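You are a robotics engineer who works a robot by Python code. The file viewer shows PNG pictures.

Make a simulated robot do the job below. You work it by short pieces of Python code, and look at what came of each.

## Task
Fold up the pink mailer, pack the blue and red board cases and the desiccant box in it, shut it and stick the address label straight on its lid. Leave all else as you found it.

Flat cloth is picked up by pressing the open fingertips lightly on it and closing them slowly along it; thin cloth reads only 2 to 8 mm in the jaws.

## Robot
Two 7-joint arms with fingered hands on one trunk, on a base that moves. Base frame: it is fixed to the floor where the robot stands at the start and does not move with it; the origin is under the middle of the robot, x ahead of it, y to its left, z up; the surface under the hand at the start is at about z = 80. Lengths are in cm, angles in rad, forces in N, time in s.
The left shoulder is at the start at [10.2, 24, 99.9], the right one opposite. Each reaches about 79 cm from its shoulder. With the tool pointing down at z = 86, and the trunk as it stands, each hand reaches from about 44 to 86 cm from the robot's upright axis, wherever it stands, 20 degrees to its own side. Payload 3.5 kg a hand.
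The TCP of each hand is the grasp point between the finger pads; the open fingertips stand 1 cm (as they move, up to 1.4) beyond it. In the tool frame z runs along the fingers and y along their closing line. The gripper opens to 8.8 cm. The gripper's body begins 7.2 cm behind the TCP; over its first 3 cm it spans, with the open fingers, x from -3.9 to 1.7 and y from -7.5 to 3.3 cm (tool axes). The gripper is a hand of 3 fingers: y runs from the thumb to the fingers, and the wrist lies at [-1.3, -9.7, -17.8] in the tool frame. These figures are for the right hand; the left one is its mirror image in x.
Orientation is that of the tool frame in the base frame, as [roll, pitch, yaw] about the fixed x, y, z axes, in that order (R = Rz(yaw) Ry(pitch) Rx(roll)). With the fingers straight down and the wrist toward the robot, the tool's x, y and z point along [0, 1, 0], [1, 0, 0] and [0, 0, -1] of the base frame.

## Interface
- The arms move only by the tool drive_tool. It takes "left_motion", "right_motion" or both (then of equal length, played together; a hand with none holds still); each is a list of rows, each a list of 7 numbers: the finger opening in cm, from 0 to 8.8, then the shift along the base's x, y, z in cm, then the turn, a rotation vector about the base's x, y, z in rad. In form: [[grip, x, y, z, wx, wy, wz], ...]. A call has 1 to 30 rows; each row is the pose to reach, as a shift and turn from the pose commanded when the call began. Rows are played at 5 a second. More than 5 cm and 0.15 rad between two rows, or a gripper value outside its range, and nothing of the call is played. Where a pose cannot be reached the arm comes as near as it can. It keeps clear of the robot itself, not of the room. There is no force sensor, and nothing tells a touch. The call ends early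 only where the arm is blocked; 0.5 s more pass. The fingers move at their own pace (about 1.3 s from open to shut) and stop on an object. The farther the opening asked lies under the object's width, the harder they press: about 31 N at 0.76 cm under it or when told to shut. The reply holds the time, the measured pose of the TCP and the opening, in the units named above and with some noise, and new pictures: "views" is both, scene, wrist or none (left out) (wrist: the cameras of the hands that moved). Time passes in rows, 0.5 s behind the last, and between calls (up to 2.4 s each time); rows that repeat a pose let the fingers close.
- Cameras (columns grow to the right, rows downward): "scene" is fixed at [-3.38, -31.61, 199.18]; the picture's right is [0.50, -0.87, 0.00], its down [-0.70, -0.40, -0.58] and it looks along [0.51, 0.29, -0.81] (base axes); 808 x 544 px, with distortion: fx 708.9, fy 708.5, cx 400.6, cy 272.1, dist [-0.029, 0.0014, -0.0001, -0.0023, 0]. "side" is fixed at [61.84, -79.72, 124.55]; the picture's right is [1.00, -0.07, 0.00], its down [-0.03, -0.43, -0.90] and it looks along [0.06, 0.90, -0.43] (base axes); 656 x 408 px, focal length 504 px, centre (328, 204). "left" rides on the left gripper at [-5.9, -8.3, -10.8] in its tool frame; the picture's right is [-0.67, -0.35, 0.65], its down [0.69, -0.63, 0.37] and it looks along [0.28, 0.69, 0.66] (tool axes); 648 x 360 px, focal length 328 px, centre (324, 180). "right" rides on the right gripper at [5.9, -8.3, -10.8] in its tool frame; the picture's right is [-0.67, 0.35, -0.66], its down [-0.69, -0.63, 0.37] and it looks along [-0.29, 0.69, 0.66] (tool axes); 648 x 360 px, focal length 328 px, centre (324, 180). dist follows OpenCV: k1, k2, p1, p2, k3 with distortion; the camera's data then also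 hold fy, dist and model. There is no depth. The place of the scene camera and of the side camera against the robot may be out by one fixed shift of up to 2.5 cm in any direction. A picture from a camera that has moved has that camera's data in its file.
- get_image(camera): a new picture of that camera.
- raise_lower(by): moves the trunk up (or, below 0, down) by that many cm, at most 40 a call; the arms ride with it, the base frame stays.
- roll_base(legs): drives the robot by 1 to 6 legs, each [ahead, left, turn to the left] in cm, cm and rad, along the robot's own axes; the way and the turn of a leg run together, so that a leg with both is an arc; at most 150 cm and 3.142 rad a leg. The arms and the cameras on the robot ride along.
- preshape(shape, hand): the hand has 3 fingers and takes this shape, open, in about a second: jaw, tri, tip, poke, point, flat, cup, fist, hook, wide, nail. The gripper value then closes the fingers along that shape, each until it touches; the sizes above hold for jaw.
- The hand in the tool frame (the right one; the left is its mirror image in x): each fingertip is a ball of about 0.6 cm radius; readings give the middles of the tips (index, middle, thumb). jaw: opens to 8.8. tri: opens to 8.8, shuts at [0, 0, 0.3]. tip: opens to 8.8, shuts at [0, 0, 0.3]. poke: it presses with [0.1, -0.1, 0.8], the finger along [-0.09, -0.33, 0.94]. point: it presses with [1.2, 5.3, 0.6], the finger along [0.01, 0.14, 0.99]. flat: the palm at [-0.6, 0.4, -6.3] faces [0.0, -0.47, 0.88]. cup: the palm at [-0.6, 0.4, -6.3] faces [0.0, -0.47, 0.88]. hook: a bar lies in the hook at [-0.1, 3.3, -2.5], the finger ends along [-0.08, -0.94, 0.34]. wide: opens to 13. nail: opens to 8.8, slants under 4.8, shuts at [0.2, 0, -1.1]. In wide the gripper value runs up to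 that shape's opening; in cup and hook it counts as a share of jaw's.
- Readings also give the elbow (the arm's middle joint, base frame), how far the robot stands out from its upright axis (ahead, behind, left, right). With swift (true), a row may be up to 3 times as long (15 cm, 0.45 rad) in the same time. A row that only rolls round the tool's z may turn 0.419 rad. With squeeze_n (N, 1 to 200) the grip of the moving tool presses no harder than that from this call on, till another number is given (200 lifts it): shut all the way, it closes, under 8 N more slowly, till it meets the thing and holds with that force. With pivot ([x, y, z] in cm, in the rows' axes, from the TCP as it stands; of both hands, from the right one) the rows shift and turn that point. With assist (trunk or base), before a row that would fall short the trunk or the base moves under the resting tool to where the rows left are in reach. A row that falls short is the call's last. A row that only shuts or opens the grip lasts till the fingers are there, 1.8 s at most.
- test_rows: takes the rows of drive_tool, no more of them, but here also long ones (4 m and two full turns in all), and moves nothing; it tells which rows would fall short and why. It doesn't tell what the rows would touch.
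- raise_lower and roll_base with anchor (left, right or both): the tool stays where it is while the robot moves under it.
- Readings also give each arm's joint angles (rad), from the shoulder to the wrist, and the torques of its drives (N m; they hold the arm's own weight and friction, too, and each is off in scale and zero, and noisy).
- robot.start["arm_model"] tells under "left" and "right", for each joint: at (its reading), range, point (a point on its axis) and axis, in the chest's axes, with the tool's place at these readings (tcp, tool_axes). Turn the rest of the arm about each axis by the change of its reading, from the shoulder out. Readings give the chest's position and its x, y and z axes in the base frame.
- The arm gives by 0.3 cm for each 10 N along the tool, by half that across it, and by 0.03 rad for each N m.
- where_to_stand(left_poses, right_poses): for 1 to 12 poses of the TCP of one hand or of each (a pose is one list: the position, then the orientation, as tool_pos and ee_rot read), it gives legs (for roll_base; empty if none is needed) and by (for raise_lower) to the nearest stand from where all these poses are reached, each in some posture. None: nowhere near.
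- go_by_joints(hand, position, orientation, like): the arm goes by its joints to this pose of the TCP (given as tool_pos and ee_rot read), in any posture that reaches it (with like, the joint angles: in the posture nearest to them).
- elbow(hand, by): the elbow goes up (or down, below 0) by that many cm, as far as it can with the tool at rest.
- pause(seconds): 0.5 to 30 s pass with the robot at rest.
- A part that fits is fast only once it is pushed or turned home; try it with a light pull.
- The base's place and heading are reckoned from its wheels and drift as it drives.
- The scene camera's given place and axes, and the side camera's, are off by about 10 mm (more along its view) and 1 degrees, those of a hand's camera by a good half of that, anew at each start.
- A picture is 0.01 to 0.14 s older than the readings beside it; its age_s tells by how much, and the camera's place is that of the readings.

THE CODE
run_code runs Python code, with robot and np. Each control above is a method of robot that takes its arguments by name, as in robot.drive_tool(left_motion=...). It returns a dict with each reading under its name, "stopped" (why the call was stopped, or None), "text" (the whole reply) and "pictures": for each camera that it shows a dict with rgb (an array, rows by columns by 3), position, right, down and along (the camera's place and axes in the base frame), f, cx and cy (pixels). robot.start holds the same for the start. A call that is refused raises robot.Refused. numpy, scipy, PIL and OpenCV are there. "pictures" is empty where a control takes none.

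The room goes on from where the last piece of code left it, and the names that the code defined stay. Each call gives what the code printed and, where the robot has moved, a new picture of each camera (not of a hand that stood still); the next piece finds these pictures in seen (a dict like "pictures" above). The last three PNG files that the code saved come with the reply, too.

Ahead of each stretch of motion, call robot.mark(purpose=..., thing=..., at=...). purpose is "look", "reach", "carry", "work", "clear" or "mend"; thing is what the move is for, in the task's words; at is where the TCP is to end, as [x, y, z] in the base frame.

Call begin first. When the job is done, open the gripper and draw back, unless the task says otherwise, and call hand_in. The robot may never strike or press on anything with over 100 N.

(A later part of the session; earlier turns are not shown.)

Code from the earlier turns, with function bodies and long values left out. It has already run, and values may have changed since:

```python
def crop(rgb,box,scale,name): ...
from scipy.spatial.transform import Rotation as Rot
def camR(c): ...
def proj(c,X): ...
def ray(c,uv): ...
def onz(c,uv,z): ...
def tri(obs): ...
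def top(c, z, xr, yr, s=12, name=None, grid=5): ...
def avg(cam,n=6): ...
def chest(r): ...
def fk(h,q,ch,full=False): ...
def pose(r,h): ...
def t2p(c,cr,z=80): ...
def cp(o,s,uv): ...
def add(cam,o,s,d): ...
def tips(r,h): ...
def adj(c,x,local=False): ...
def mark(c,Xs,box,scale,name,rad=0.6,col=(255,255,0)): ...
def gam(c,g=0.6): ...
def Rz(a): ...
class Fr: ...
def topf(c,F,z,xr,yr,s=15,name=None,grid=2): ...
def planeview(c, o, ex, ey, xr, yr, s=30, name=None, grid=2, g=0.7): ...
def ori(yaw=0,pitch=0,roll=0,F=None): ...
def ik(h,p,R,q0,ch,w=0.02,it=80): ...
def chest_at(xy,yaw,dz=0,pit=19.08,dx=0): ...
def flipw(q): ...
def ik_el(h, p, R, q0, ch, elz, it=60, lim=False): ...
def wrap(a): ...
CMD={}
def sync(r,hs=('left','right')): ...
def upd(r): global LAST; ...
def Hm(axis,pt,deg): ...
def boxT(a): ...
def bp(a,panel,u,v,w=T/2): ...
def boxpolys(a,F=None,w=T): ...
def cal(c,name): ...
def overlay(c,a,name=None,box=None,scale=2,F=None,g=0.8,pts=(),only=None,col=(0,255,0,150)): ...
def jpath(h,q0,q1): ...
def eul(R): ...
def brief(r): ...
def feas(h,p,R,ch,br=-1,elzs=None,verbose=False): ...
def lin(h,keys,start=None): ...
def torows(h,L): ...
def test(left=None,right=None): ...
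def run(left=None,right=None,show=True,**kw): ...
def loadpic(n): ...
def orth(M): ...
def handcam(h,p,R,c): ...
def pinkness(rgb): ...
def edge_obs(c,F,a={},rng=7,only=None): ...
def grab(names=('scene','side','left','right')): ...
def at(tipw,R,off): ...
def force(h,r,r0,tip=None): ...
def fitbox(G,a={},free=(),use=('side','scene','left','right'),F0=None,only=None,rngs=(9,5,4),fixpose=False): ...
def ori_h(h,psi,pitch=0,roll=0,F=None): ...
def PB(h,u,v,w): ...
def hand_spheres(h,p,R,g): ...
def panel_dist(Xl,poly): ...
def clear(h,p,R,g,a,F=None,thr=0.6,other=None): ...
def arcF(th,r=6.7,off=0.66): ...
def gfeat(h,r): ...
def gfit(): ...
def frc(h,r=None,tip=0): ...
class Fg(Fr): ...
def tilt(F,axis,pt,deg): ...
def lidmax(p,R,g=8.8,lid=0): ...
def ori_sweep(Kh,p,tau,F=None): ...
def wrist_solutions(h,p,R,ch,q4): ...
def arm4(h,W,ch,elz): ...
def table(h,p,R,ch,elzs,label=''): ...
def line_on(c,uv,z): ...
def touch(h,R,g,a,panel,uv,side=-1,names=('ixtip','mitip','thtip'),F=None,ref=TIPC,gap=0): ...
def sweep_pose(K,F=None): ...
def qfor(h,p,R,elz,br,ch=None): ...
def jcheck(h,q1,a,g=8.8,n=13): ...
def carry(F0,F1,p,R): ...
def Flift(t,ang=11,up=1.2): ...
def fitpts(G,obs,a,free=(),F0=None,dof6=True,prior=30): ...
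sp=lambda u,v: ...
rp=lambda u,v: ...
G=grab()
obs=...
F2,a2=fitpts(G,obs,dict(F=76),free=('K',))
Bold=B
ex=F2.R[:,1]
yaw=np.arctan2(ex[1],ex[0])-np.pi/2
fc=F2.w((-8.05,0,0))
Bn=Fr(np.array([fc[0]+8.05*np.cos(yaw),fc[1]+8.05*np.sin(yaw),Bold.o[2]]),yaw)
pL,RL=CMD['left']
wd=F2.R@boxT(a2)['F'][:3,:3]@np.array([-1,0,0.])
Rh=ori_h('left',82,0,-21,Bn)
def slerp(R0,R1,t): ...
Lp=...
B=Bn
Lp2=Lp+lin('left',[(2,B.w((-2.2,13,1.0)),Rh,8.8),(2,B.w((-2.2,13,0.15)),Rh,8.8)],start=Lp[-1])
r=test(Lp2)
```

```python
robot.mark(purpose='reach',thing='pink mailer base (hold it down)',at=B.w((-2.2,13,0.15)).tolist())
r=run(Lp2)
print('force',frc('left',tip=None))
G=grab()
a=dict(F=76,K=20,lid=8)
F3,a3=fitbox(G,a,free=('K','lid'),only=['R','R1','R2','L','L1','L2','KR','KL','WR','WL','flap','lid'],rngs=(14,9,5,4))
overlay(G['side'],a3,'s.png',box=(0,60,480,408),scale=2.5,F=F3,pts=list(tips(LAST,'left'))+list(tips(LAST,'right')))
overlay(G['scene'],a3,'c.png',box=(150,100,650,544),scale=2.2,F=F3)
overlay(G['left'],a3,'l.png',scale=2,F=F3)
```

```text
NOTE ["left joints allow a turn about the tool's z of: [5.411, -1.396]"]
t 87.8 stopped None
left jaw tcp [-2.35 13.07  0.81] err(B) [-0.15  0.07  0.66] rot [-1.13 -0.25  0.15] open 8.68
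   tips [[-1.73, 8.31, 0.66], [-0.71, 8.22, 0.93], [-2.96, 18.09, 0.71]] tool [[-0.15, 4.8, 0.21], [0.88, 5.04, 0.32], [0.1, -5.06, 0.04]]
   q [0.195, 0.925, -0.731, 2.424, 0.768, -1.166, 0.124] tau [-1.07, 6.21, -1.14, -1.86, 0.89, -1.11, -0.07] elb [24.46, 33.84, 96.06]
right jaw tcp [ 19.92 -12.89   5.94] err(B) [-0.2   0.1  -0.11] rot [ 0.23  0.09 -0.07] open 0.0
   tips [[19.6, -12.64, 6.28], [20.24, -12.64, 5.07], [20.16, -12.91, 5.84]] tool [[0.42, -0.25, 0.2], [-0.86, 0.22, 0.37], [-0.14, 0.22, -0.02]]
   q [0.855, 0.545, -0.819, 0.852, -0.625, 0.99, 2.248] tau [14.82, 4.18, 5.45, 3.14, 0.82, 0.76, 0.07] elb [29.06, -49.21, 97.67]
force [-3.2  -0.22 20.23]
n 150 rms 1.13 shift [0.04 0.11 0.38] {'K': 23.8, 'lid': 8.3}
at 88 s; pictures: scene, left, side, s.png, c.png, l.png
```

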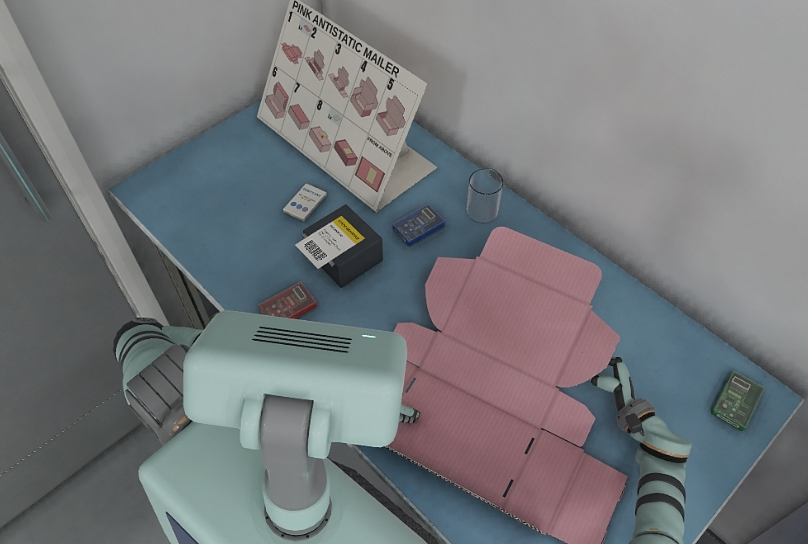

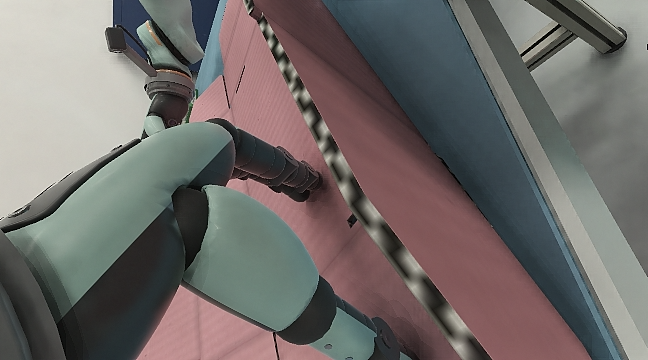

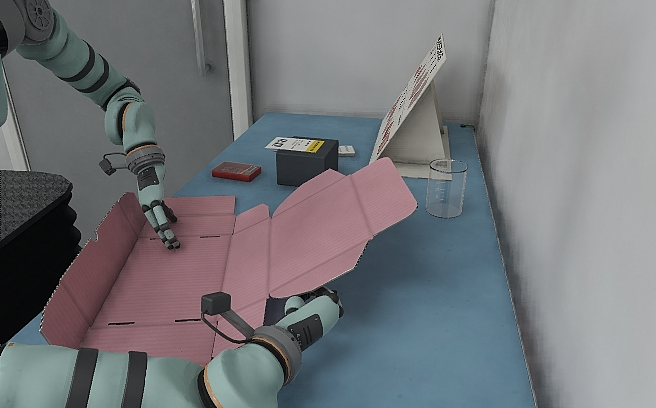

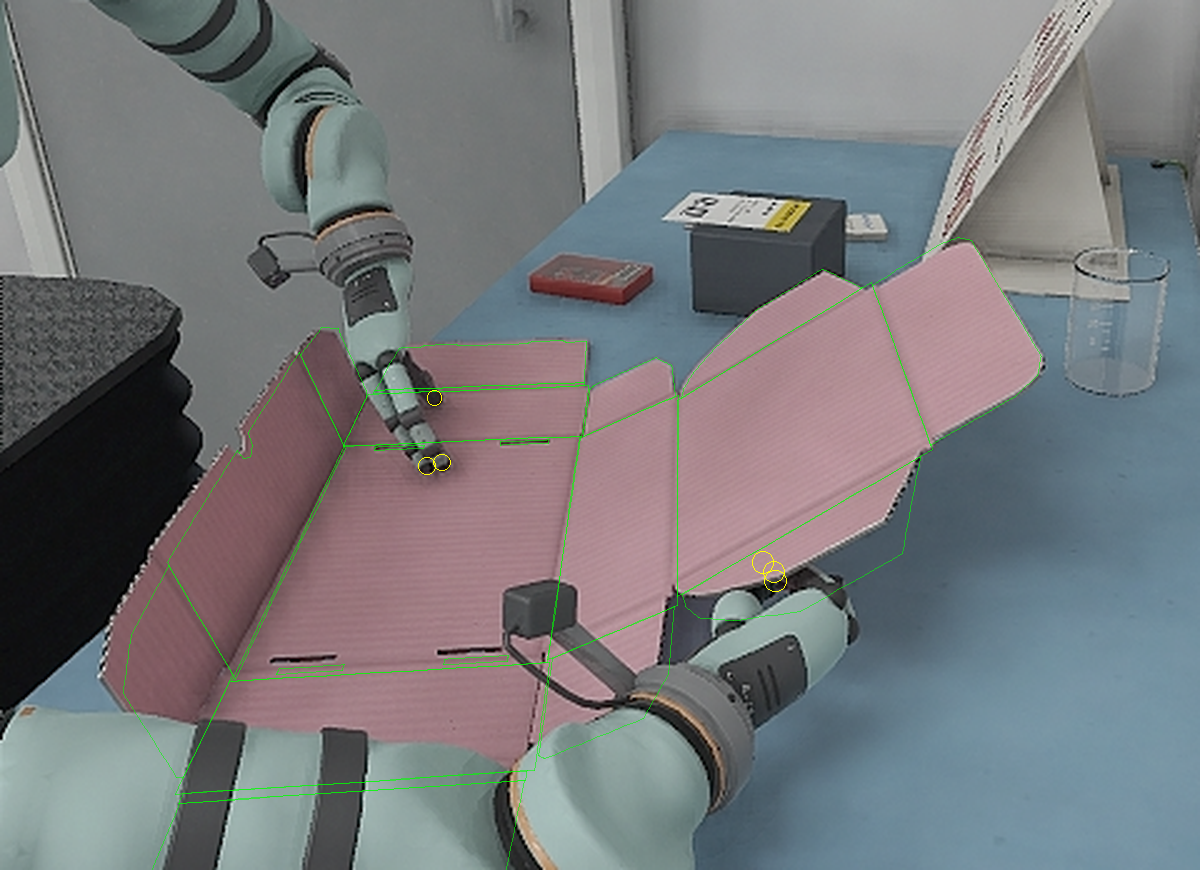

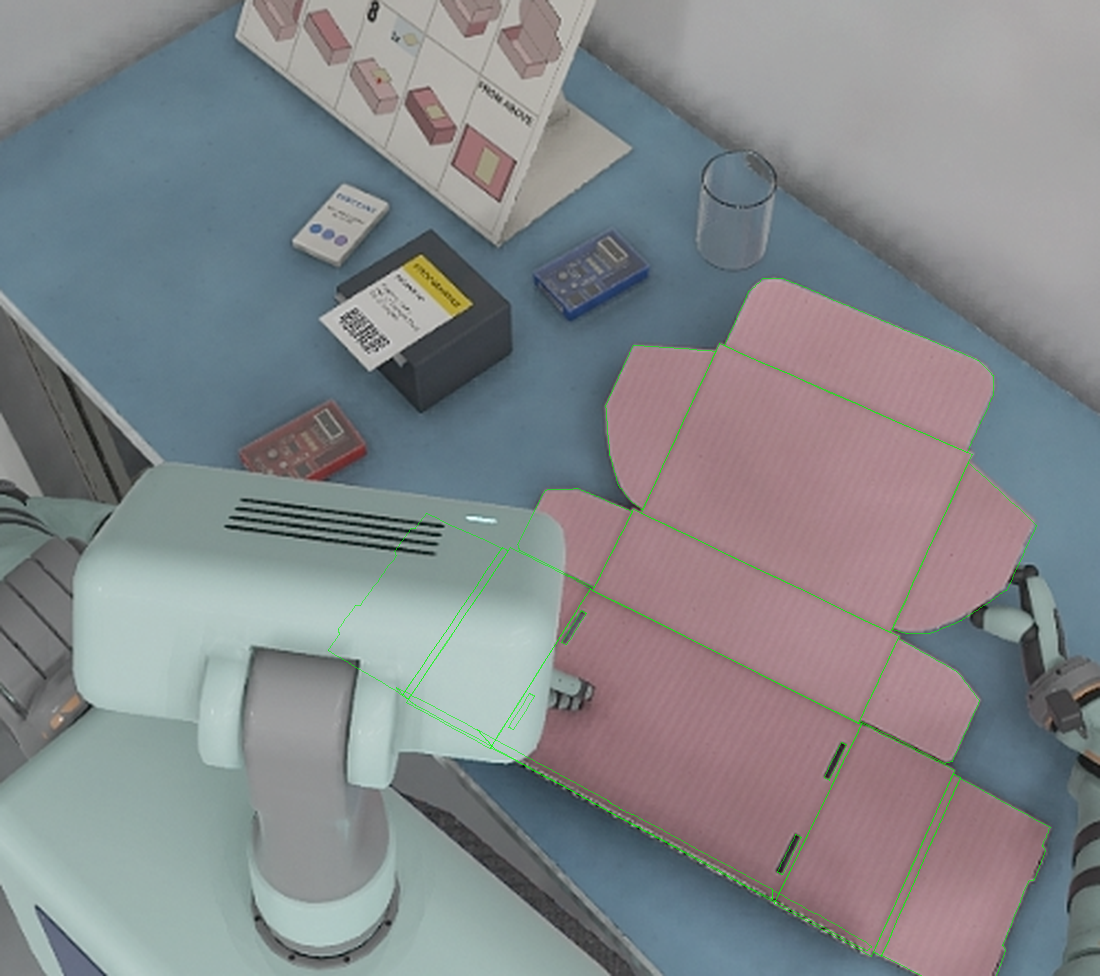

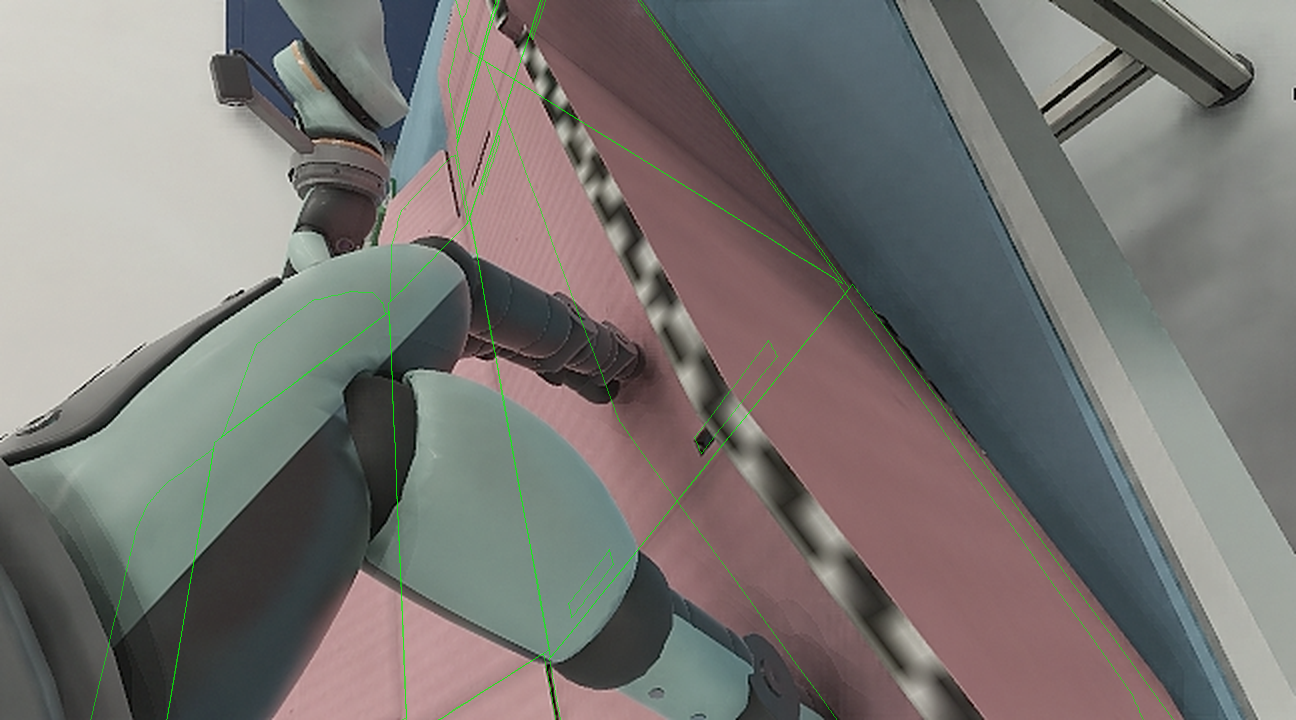

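```python
B=F3
print('cur',B.l(CMD['right'][0]))
Ks=[20,26,34,42,50,58,66,74,82,90,98,106,114,122,130,136,140]
SW=[sweep_pose(K) for K in Ks]
for K,(p,R,a) in zip(Ks,SW): print(K,B.l(p).round(1),round(a['lid'],0),clear('right',p,R,0,a,thr=0.25,other=(*CMD['left'],8.8)),'| L',clear('left',*CMD['left'],8.8,a,thr=1.0))
Rp=lin('right',[(3,SW[0][0],SW[0][1],0)]+[(1,p,R,0) for p,R,a in SW[1:]])
print(len(Rp)); r=test(None,Rp)
```

```text
cur [ 19.99 -13.23   6.05]
20 [ 20.7 -11.4   4.5] 7.0 ['lid:th0 -0.09', 'WR:th1 -0.78'] | L ['table:ixtip -0.81', 'base:ix0 -0.62', 'L:thtip -0.69']
26 [ 20.  -11.2   5.9] 10.0 ['lid:th0 -0.12', 'WR:th1 -0.87'] | L ['table:ixtip -0.81', 'base:ix0 -0.62', 'L:thtip -0.69']
34 [ 18.7 -11.    7.5] 13.0 ['lid:th0 -0.12', 'WR:th2 -0.98'] | L ['table:ixtip -0.81', 'base:ix0 -0.62', 'L:thtip -0.69']
42 [ 17.3 -10.8   8.9] 16.0 ['lid:th0 -0.09', 'WR:th2 -0.96'] | L ['table:ixtip -0.81', 'base:ix0 -0.62', 'L:thtip -0.69']
50 [ 15.7 -10.7   9.9] 17.0 ['lid:th0 -0.05', 'WR:th2 -0.35'] | L ['table:ixtip -0.81', 'base:ix0 -0.62', 'L:thtip -0.69']
58 [ 14.3 -10.5  10.5] 17.0 ['lid:th0 -0.00', 'WR:th1 -0.01'] | L ['table:ixtip -0.81', 'base:ix0 -0.62', 'L:thtip -0.69']
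66 [ 12.7 -10.4  10.9] 16.0 ['lid:thtip 0.00', 'WR:th0 0.03'] | L ['table:ixtip -0.81', 'base:ix0 -0.62', 'L:thtip -0.69']
74 [ 11.2 -10.3  11. ] 16.0 ['lid:thtip 0.00', 'WR:th0 0.07'] | L ['table:ixtip -0.81', 'base:ix0 -0.62', 'L:thtip -0.69']
82 [  9.8 -10.2  11. ] 15.0 ['lid:thtip -0.00', 'WR:th0 0.10'] | L ['table:ixtip -0.81', 'base:ix0 -0.62', 'L:thtip -0.69']
90 [  8.4 -10.2  10.6] 14.0 ['lid:thtip 0.00', 'WR:th0 0.13'] | L ['table:ixtip -0.81', 'base:ix0 -0.62', 'L:thtip -0.69']
98 [  7.2 -10.2  10. ] 12.0 ['lid:thtip 0.00', 'WR:th0 0.15'] | L ['table:ixtip -0.81', 'base:ix0 -0.62', 'L:thtip -0.69']
106 [  6.2 -10.2   9.3] 9.0 ['lid:ixtip 0.00', 'WR:th0 0.19'] | L ['table:ixtip -0.81', 'base:ix0 -0.62', 'L:thtip -0.69']
114 [  5.3 -10.1   8.5] 6.0 ['K:thtip 0.22', 'lid:ixtip 0.00', 'WR:th0 0.23'] | L ['table:ixtip -0.81', 'base:ix0 -0.62', 'L:thtip -0.69']
122 [  4.5 -10.1   7.7] 3.0 ['K:thtip 0.04', 'lid:ixtip 0.00', 'WR:th0 0.24'] | L ['table:ixtip -0.81', 'base:ix0 -0.62', 'L:thtip -0.69']
130 [  3.8 -10.1   6.8] 0 ['K:thtip 0.01', 'lid:ixtip 0.00'] | L ['table:ixtip -0.81', 'base:ix0 -0.62', 'L:thtip -0.69', 'WL:wrist -0.57']
136 [  3.4 -10.1   6.1] 0 ['K:thtip 0.00', 'lid:ixtip 0.02'] | L ['table:ixtip -0.81', 'base:ix0 -0.62', 'L:thtip -0.69', 'WL:wrist -1.68']
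140 [  3.2 -10.1   5.6] 0 ['K:thtip 0.00', 'lid:ixtip 0.04'] | L ['table:ixtip -0.81', 'base:ix0 -0.62', 'lid:palm 0.49', 'L:thtip -0.69', 'WL:wrist -1.36']
26
every row is in reach
right fingertips at the last pose, as now bent (base frame): [[46.3, -25.5, 85.4], [47.6, -25.1, 85.6], [46.9, -25.2, 85.8]]
at 88 s; pictures: scene, side
```

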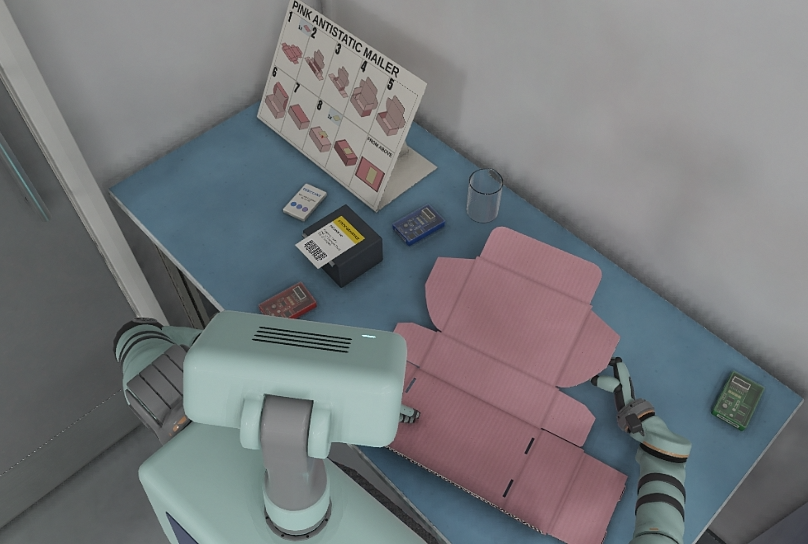

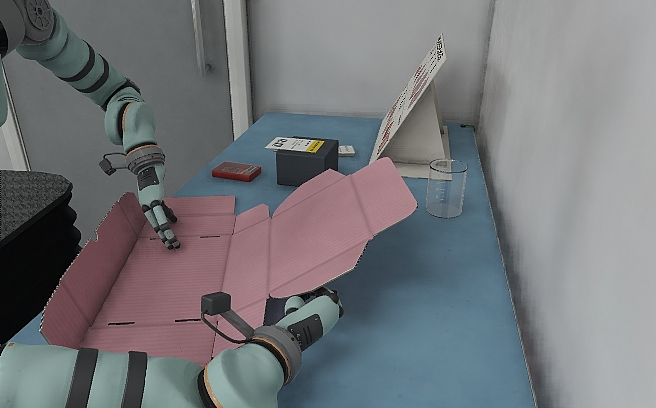

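```python
Ks=[22,30,38,46,54,62,70,78,86]
SW=[sweep_pose(K) for K in Ks]
Rp=lin('right',[(2,SW[0][0],SW[0][1],0)]+[(1,p,R,0) for p,R,a in SW[1:]])
pl,Rl=CMD['left']
Lp=lin('left',[(2,pl-[0,0,0.25],Rl,8.8)])
robot.mark(purpose='work',thing='pink mailer back wall (fold up)',at=SW[-1][0].tolist())
r=run(Lp,Rp)
print('force',frc('left',tip=None),frc('right',tip=None))
G=grab()
F3,a3=fitbox(G,SW[-1][2],free=('K','lid'),only=['R','R1','R2','L','L1','L2','KR','KL','WR','WL','flap','lid'],rngs=(14,9,5,4))
overlay(G['side'],a3,'s.png',box=(0,0,480,408),scale=2.5,F=F3,pts=list(tips(LAST,'left'))+list(tips(LAST,'right')))
overlay(G['scene'],a3,'c.png',box=(150,100,650,544),scale=2.2,F=F3)
```

```text
NOTE ["left joints allow a turn about the tool's z of: [5.411, -1.396]", "right joints allow a turn about the tool's z of: [1.047, -5.061]"]
t 91.9 stopped None
left jaw tcp [-2.41 12.7   0.72] err(B) [-0.25 -0.2   0.82] rot [-0.9   0.02 -0.21] open 7.88
   tips [[-2.17, 7.76, 0.48], [-0.8, 7.87, 0.89], [-2.88, 17.67, 0.64]] tool [[-0.49, 4.93, 0.15], [0.94, 5.0, 0.26], [0.16, -4.99, 0.06]]
   q [0.202, 0.923, -0.737, 2.424, 0.775, -1.175, 0.124] tau [-3.44, 8.77, -2.62, -5.29, 0.83, -2.63, 0.02] elb [24.39, 33.47, 95.94]
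right jaw tcp [  8.99 -10.07  11.05] err(B) [-0.06  0.13  0.21] rot [ 0.36 -0.17 -0.28] open 0.0
   tips [[8.6, -10.51, 10.84], [9.93, -9.96, 10.6], [9.34, -9.76, 11.61]] tool [[0.32, -0.53, -0.07], [-1.03, -0.04, 0.21], [-0.19, 0.65, -0.26]]
   q [0.951, 0.74, -0.892, 1.253, -1.025, 1.417, 1.37] tau [12.32, 5.05, 5.22, 1.75, 0.53, 0.52, 0.01] elb [28.99, -53.37, 102.49]
force [-2.92 -6.15 27.73] [ 2.44  0.01 -0.15]
n 114 rms 0.59 shift [0.07 0.21 0.5 ] {'K': 91.3, 'lid': 4.2}
at 92 s; pictures: scene, right, left, side, s.png, c.png
```

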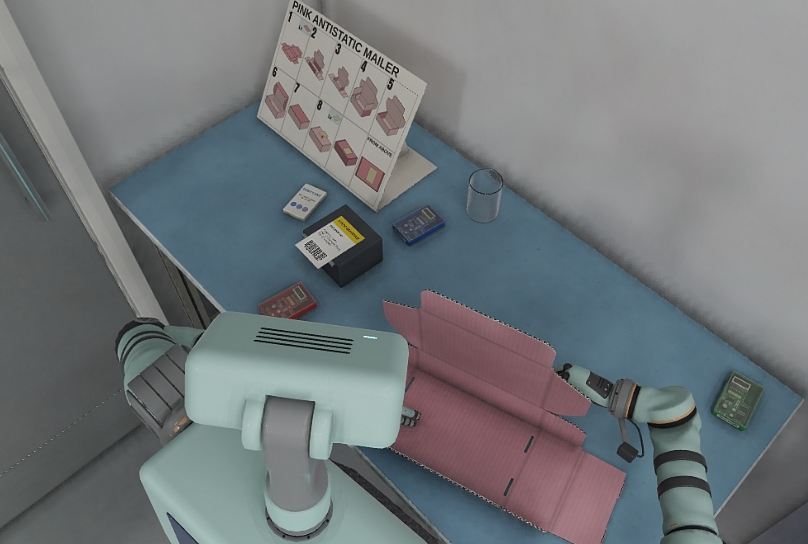

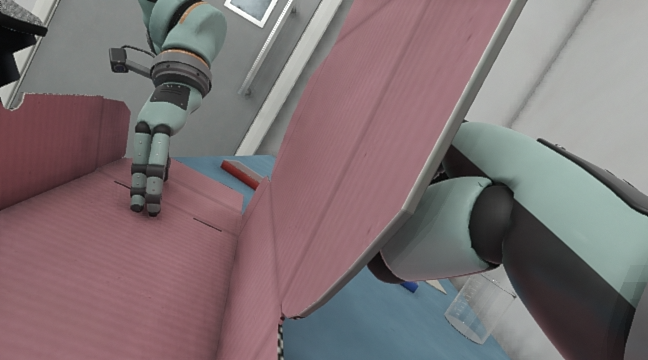

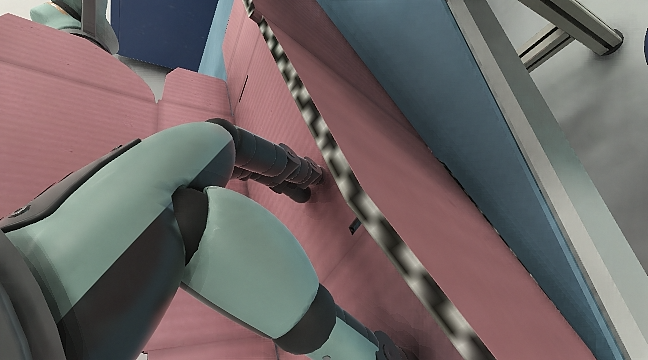

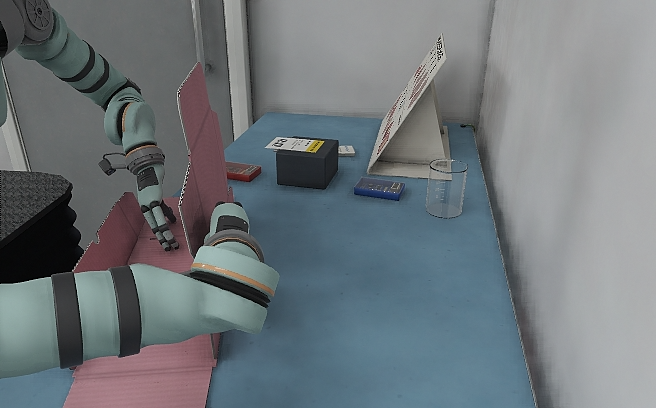

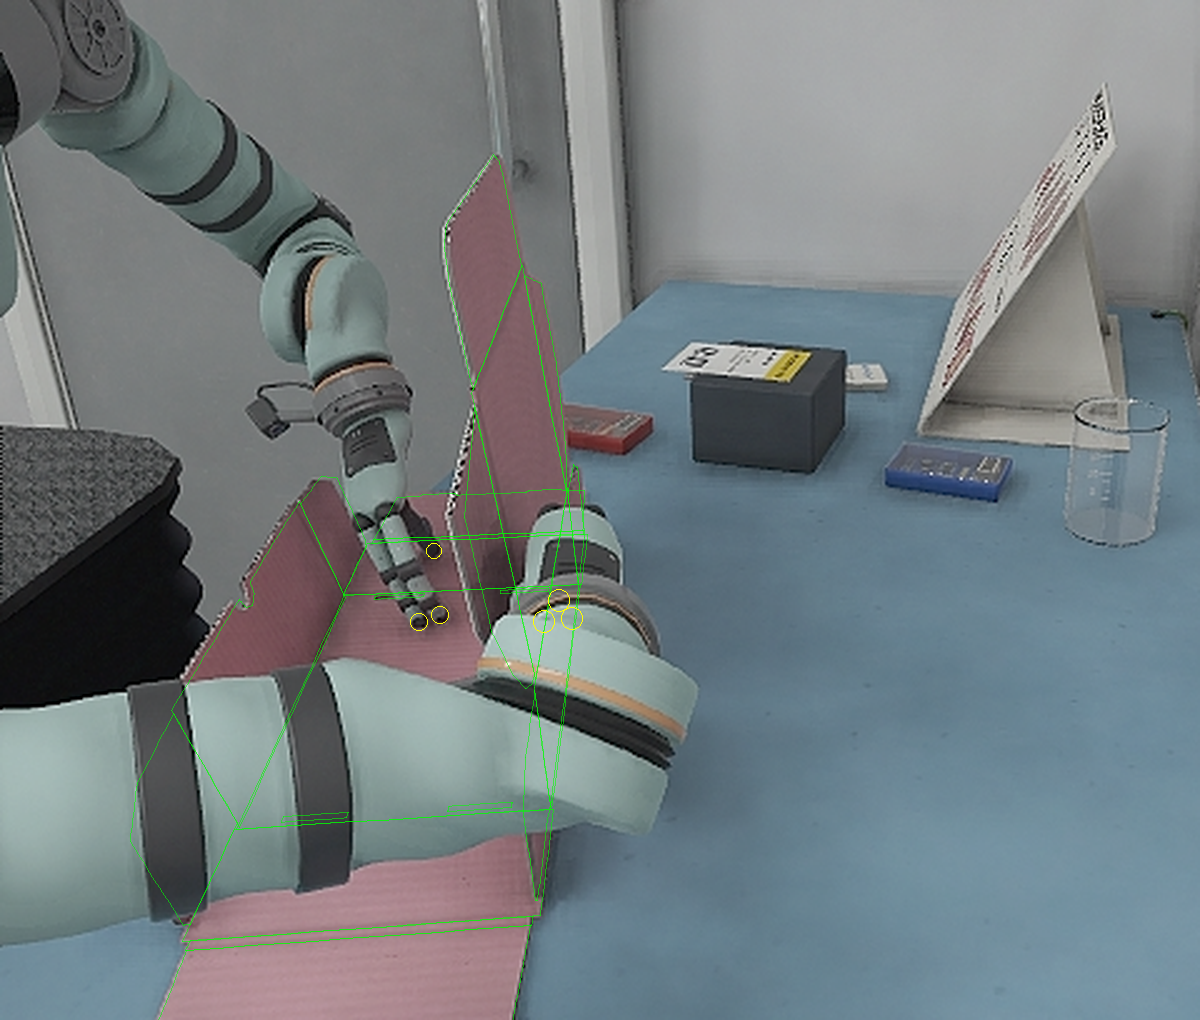

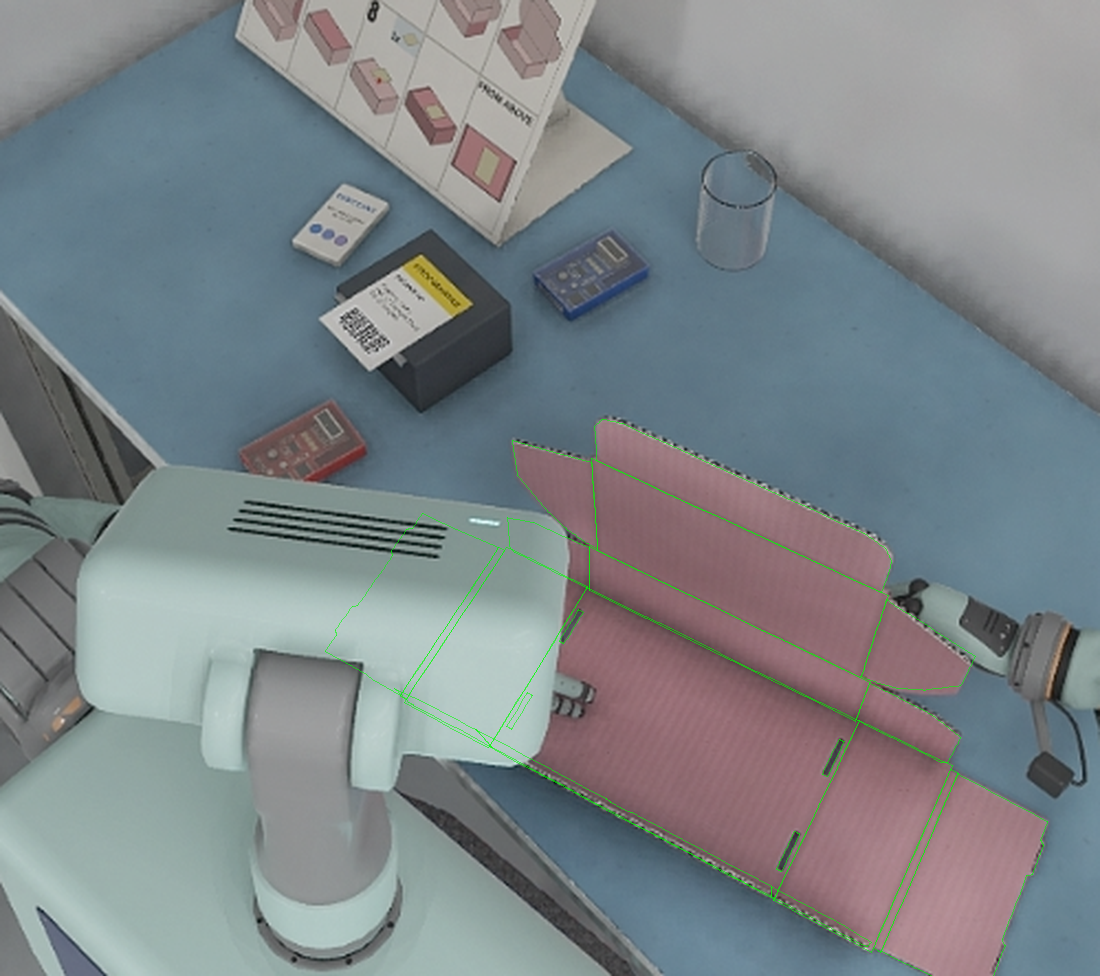

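```python
B=F3
Ks=[96,106,116,125,133,139,143]
SW=[sweep_pose(K) for K in Ks]
fw=lin('right',[(1,p,R,0) for p,R,a in SW])
Re=ori_h('right',90,28,0)
bk=[sweep_pose(K) for K in (133,120,105,90)]
keys=[(1,p,R,0) for p,R,a in bk]+[(2,B.w((12.0,-13.5,9.3)),slerp(sweep_pose(80)[1],Re,0.3),0),(3,B.w((11.3,-18.3,4.8)),Re,0)]
back=lin('right',keys,start=fw[-1])
print(len(fw),len(back))
for i,(p,R,g) in enumerate(back): print(i,B.l(p).round(1),clear('right',p,R,0,dict(F=74,K=77),thr=0.4),clear('right',p,R,0,dict(F=74,K=86),thr=0.4))
for pos in [(11.3,-18.3,4.8),(2,-13,4.8),(4.5,-7.4,4.8),(-10.5,-18.3,4.8),(-5,-7.4,4.8)]:
    table('right',B.w(pos),Re,chest(LAST),[95,100,105,110],str(pos))
r=test(None,fw+back)
```

```text
7 11
0 [  3.6 -10.1   6.5] [] []
1 [  4.7 -10.1   7.9] [] ['WR:flange 0.33']
2 [  5.5 -10.1   8.7] [] ['WR:flange -0.20']
3 [  6.4 -10.2   9.4] [] ['lid:palm 0.35', 'WR:palm -0.82']
4 [  7.4 -10.2  10. ] ['WR:palm 0.23'] ['lid:mi2 -0.76', 'WR:palm -0.70']
5 [  8.4 -10.2  10.6] ['lid:mi2 0.23', 'WR:palm -1.13'] ['lid:ix2 -0.62', 'WR:thb -1.24']
6 [ 10.2 -11.8  10. ] ['lid:ix2 -0.20', 'WR:th2 -1.14'] ['lid:ixtip 0.36', 'WR:ixtip 0.37']
7 [ 12.  -13.5   9.3] ['WR:palm -0.01'] []
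8 [ 11.8 -15.1   7.8] ['WR:palm -0.47'] []
9 [ 11.5 -16.7   6.3] ['WR:ixb -0.53'] []
10 [ 11.3 -18.3   4.8] [] []
(11.3, -18.3, 4.8) | 95 j4=1.0 N[2.2 -2.3 -0.7] P[-2.7 2.3 0.8] | 100 j4=1.0 N[2.6 -1.7 -1.1] P[-1.6 1.7 1.0] | 105 j4=1.0 N[2.9 -1.5 -1.3] P[-1.1 1.5 1.0] | 110 j4=1.0 N[-2.9 -1.4 -1.6] P[-0.6 1.4 0.8]
(2, -13, 4.8) | 95 j4=1.6 N[2.3 -1.5 -0.9] P[-1.7 1.5 1.4] | 100 j4=1.6 N[2.5 -1.3 -1.1] P[-1.4 1.3 1.4] | 105 j4=1.6 N[2.7 -1.1 -1.3] P[-1.0 1.1 1.3] | 110 j4=1.6 N[3.0 -0.9 -1.6] P[-0.6 0.9 1.1]
(4.5, -7.4, 4.8) | 95 j4=1.6 N[2.2 -1.4 -0.8] P[-1.7 1.4 1.5] | 100 j4=1.6 N[2.4 -1.1 -1.1] P[-1.3 1.1 1.5] | 105 j4=1.6 N[2.7 -0.9 -1.3] P[-1.0 0.9 1.4] | 110 j4=1.6 N[3.0 -0.8 -1.6] P[-0.5 0.8 1.1]
(-10.5, -18.3, 4.8) | 95 j4=2.0 N[2.4 -1.6 -0.9] P[-1.7 1.6 1.3] | 100 j4=2.0 N[2.5 -1.3 -1.1] P[-1.4 1.3 1.3] | 105 j4=2.0 N[2.6 -1.1 -1.3] P[-1.2 1.1 1.2] | 110 j4=2.0 N[2.8 -0.9 -1.6] P[-0.8 0.9 1.1]
(-5, -7.4, 4.8) | 95 j4=1.9 N[2.1 -1.2 -0.8] P[-1.7 1.2 1.6] | 100 j4=2.0 N[2.3 -1.0 -1.0] P[-1.4 1.0 1.6] | 105 j4=2.0 N[2.5 -0.7 -1.2] P[-1.1 0.7 1.5] | 110 j4=2.0 N[2.8 -0.6 -1.6] P[-0.6 0.6 1.2]
every row is in reach
right fingertips at the last pose, as now bent (base frame): [[54.8, -33.6, 84.6], [56.2, -33.0, 84.7], [55.4, -32.6, 85.4]]
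at 94 s; pictures: scene, side
```

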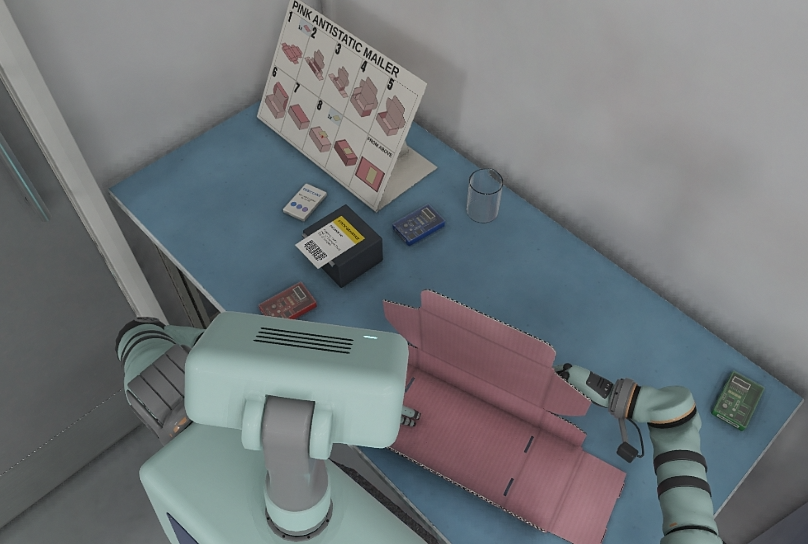

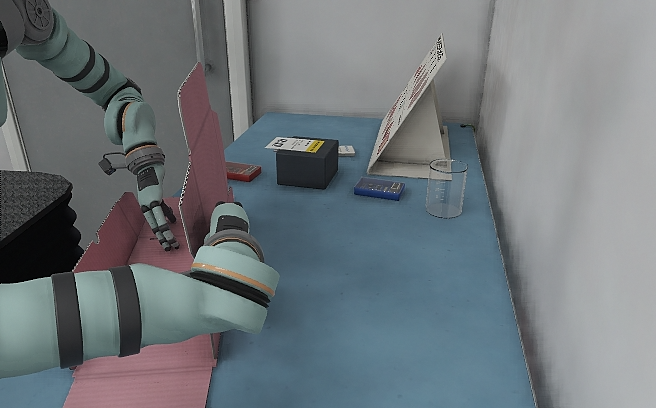

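```python
keys=[(1,p,R,0) for p,R,a in bk]+[(2,B.w((12.0,-14,9.3)),sweep_pose(80)[1],0),(3,B.w((11.3,-18.5,4.8)),Re,0)]
back=lin('right',keys,start=fw[-1])
robot.mark(purpose='work',thing='pink mailer back wall (overfold so it stays up)',at=fw[-1][0].tolist())
r=run(None,fw,show=False)
G=grab(); Gover=G
F3,a3=fitbox(G,dict(F=74,K=143,lid=0),free=('K','lid'),only=['R','R1','R2','KR','WR','WL','flap','lid'],rngs=(14,9,5,4))
overlay(G['side'],a3,'s.png',box=(0,0,480,408),scale=2.5,F=F3,pts=list(tips(LAST,'left'))+list(tips(LAST,'right')))
overlay(G['scene'],a3,'c.png',box=(150,100,650,544),scale=2.2,F=F3)
brief(r)
```

```text
NOTE ["right joints allow a turn about the tool's z of: [0.524, -3.84]"]
n 27 rms 0.28 shift [-0.04 -0.02  0.02] {'K': 143.0, 'lid': 0.0}
t 96.3 stopped None
left jaw tcp [-2.35 12.7   0.84] err(B) [-0.23 -0.    0.94] rot [-0.31 -0.36  0.17] open 7.99
   tips [[-2.11, 7.6, 0.61], [-0.75, 7.87, 0.97], [-2.93, 17.65, 0.8]] tool [[-0.48, 5.09, 0.1], [0.94, 5.0, 0.26], [0.04, -4.98, 0.03]]
   q [0.204, 0.916, -0.738, 2.424, 0.77, -1.196, 0.134] tau [-4.2, 7.46, -3.28, -5.04, 1.26, -2.1, 0.16] elb [24.61, 33.39, 96.04]
right jaw tcp [ 2.95 -9.91  6.08] err(B) [-0.02  0.2   0.77] rot [ 0.31 -0.42  0.29] open 0.0
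   tips [[2.6, -10.51, 5.82], [4.0, -9.87, 6.02], [3.04, -9.25, 6.51]] tool [[0.38, -0.64, -0.01], [-1.03, -0.04, 0.21], [-0.16, 0.76, -0.16]]
   q [0.871, 0.956, -1.002, 1.792, -1.361, 0.941, 1.567] tau [2.76, 7.24, -0.95, -1.06, -1.41, 0.92, -0.07] elb [24.63, -58.34, 104.24]
at 97 s; pictures: scene, right, side, s.png, c.png
```

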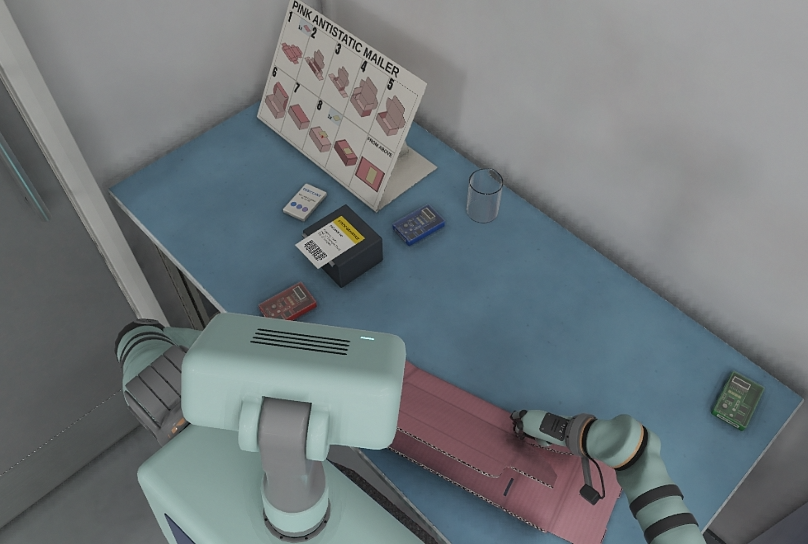

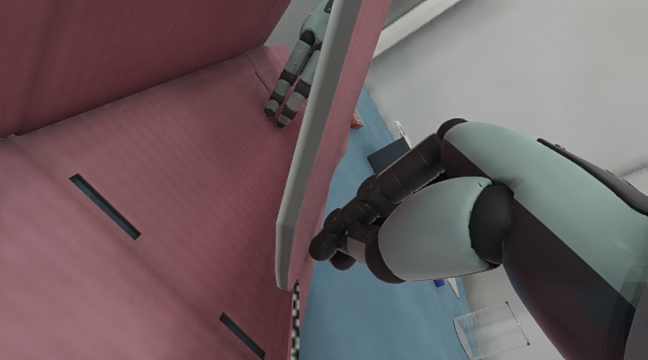

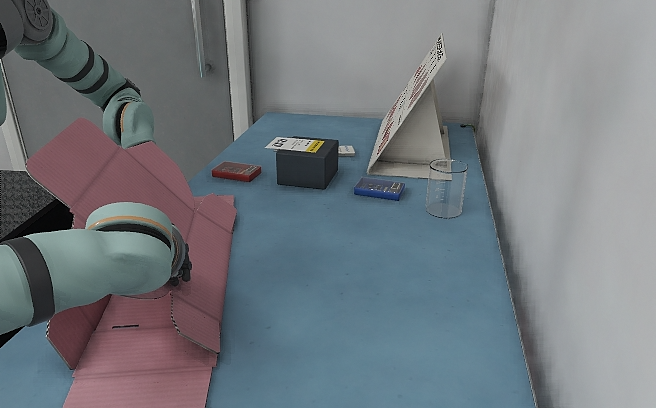

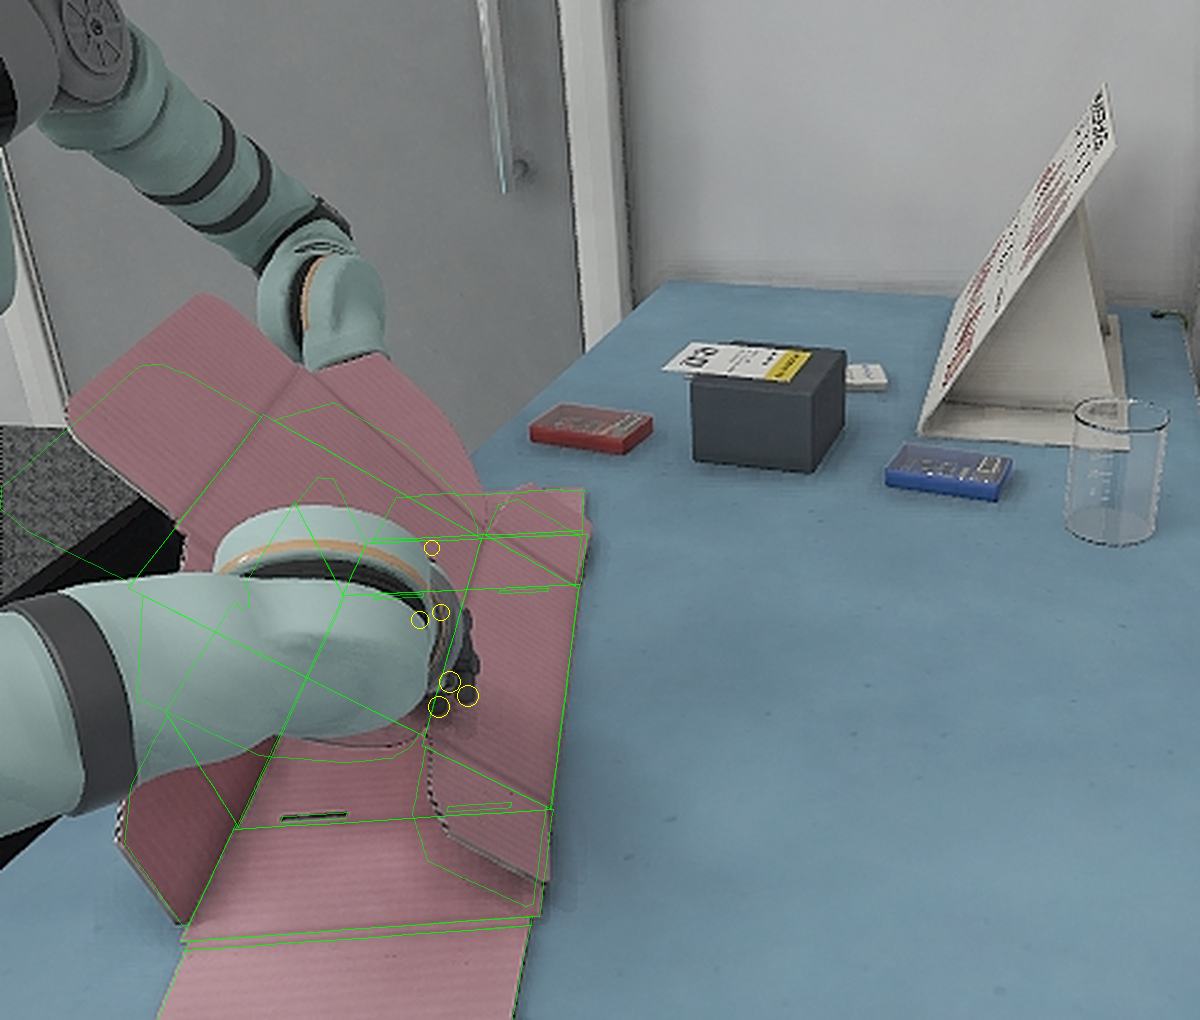

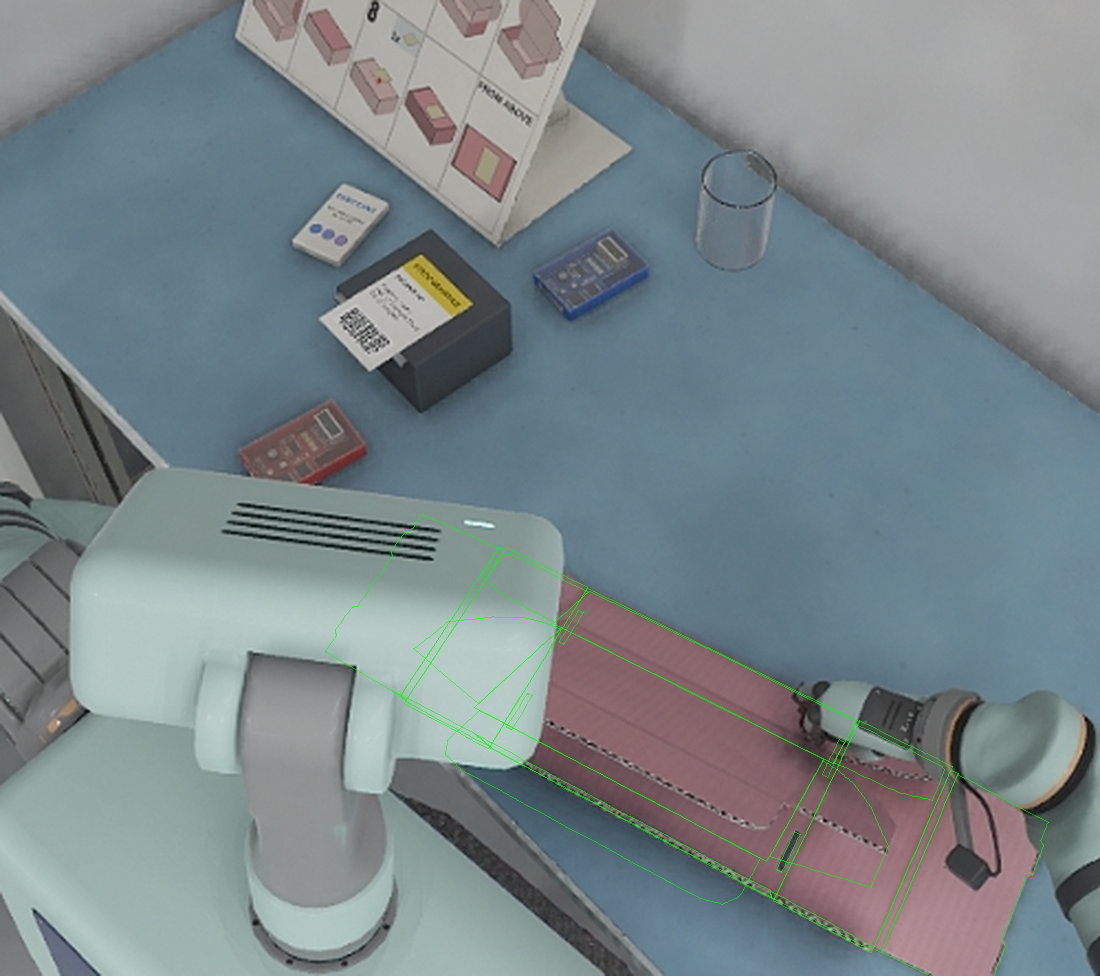

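```python
print(frc('right',tip=0),frc('left',tip=None))
robot.mark(purpose='reach',thing='pink mailer back right ear',at=back[-1][0].tolist())
r=run(None,back)
G=grab()
F3,a3=fitbox(G,dict(F=74,K=80,lid=0),free=('K','lid','F'),only=['R','R1','R2','L','L1','L2','KL','KR','WR','WL','flap','lid','FR','F'],rngs=(14,9,5,4))
overlay(G['side'],a3,'s.png',box=(0,0,480,408),scale=2.5,F=F3,pts=list(tips(LAST,'left'))+list(tips(LAST,'right')))
overlay(G['scene'],a3,'c.png',box=(150,100,650,544),scale=2.2,F=F3)
overlay(G['right'],a3,'r.png',scale=2,F=F3)
```

```text
[ 4.47  2.86 17.22] [-2.09 -2.82 29.6 ]
NOTE ["right joints allow a turn about the tool's z of: [1.047, -6.283]"]
t 99.6 stopped None
left jaw tcp [-2.33 12.74  0.82] err(B) [-0.21  0.03  0.92] rot [-0.23 -0.17  0.21] open 7.85
   tips [[-2.1, 7.5, 0.62], [-0.73, 7.91, 0.94], [-2.8, 17.65, 0.85]] tool [[-0.5, 5.23, 0.05], [0.94, 5.0, 0.26], [0.16, -4.93, 0.01]]
   q [0.204, 0.92, -0.738, 2.426, 0.773, -1.197, 0.136] tau [-2.31, 5.98, -2.56, -4.42, 0.99, -1.5, 0.09] elb [24.62, 33.14, 96.26]
right jaw tcp [ 11.23 -18.48   4.82] err(B) [-0.07  0.02  0.02] rot [ 0.22 -0.17  0.01] open 0.0
   tips [[10.84, -18.88, 4.58], [12.26, -18.41, 4.62], [11.53, -17.97, 5.46]] tool [[0.39, -0.47, 0.02], [-1.03, -0.04, 0.21], [-0.3, 0.75, -0.32]]
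   q [1.009, 0.785, -0.995, 1.047, -1.162, 1.513, 0.981] tau [12.42, 6.92, 5.47, 0.86, 0.41, 0.39, -0.05] elb [29.72, -54.14, 104.34]
n 169 rms 0.86 shift [ 0.18  0.09 -0.55] {'K': 71.8, 'lid': -1.9, 'F': 71.1}
at 100 s; pictures: scene, right, side, s.png, c.png, r.png
```

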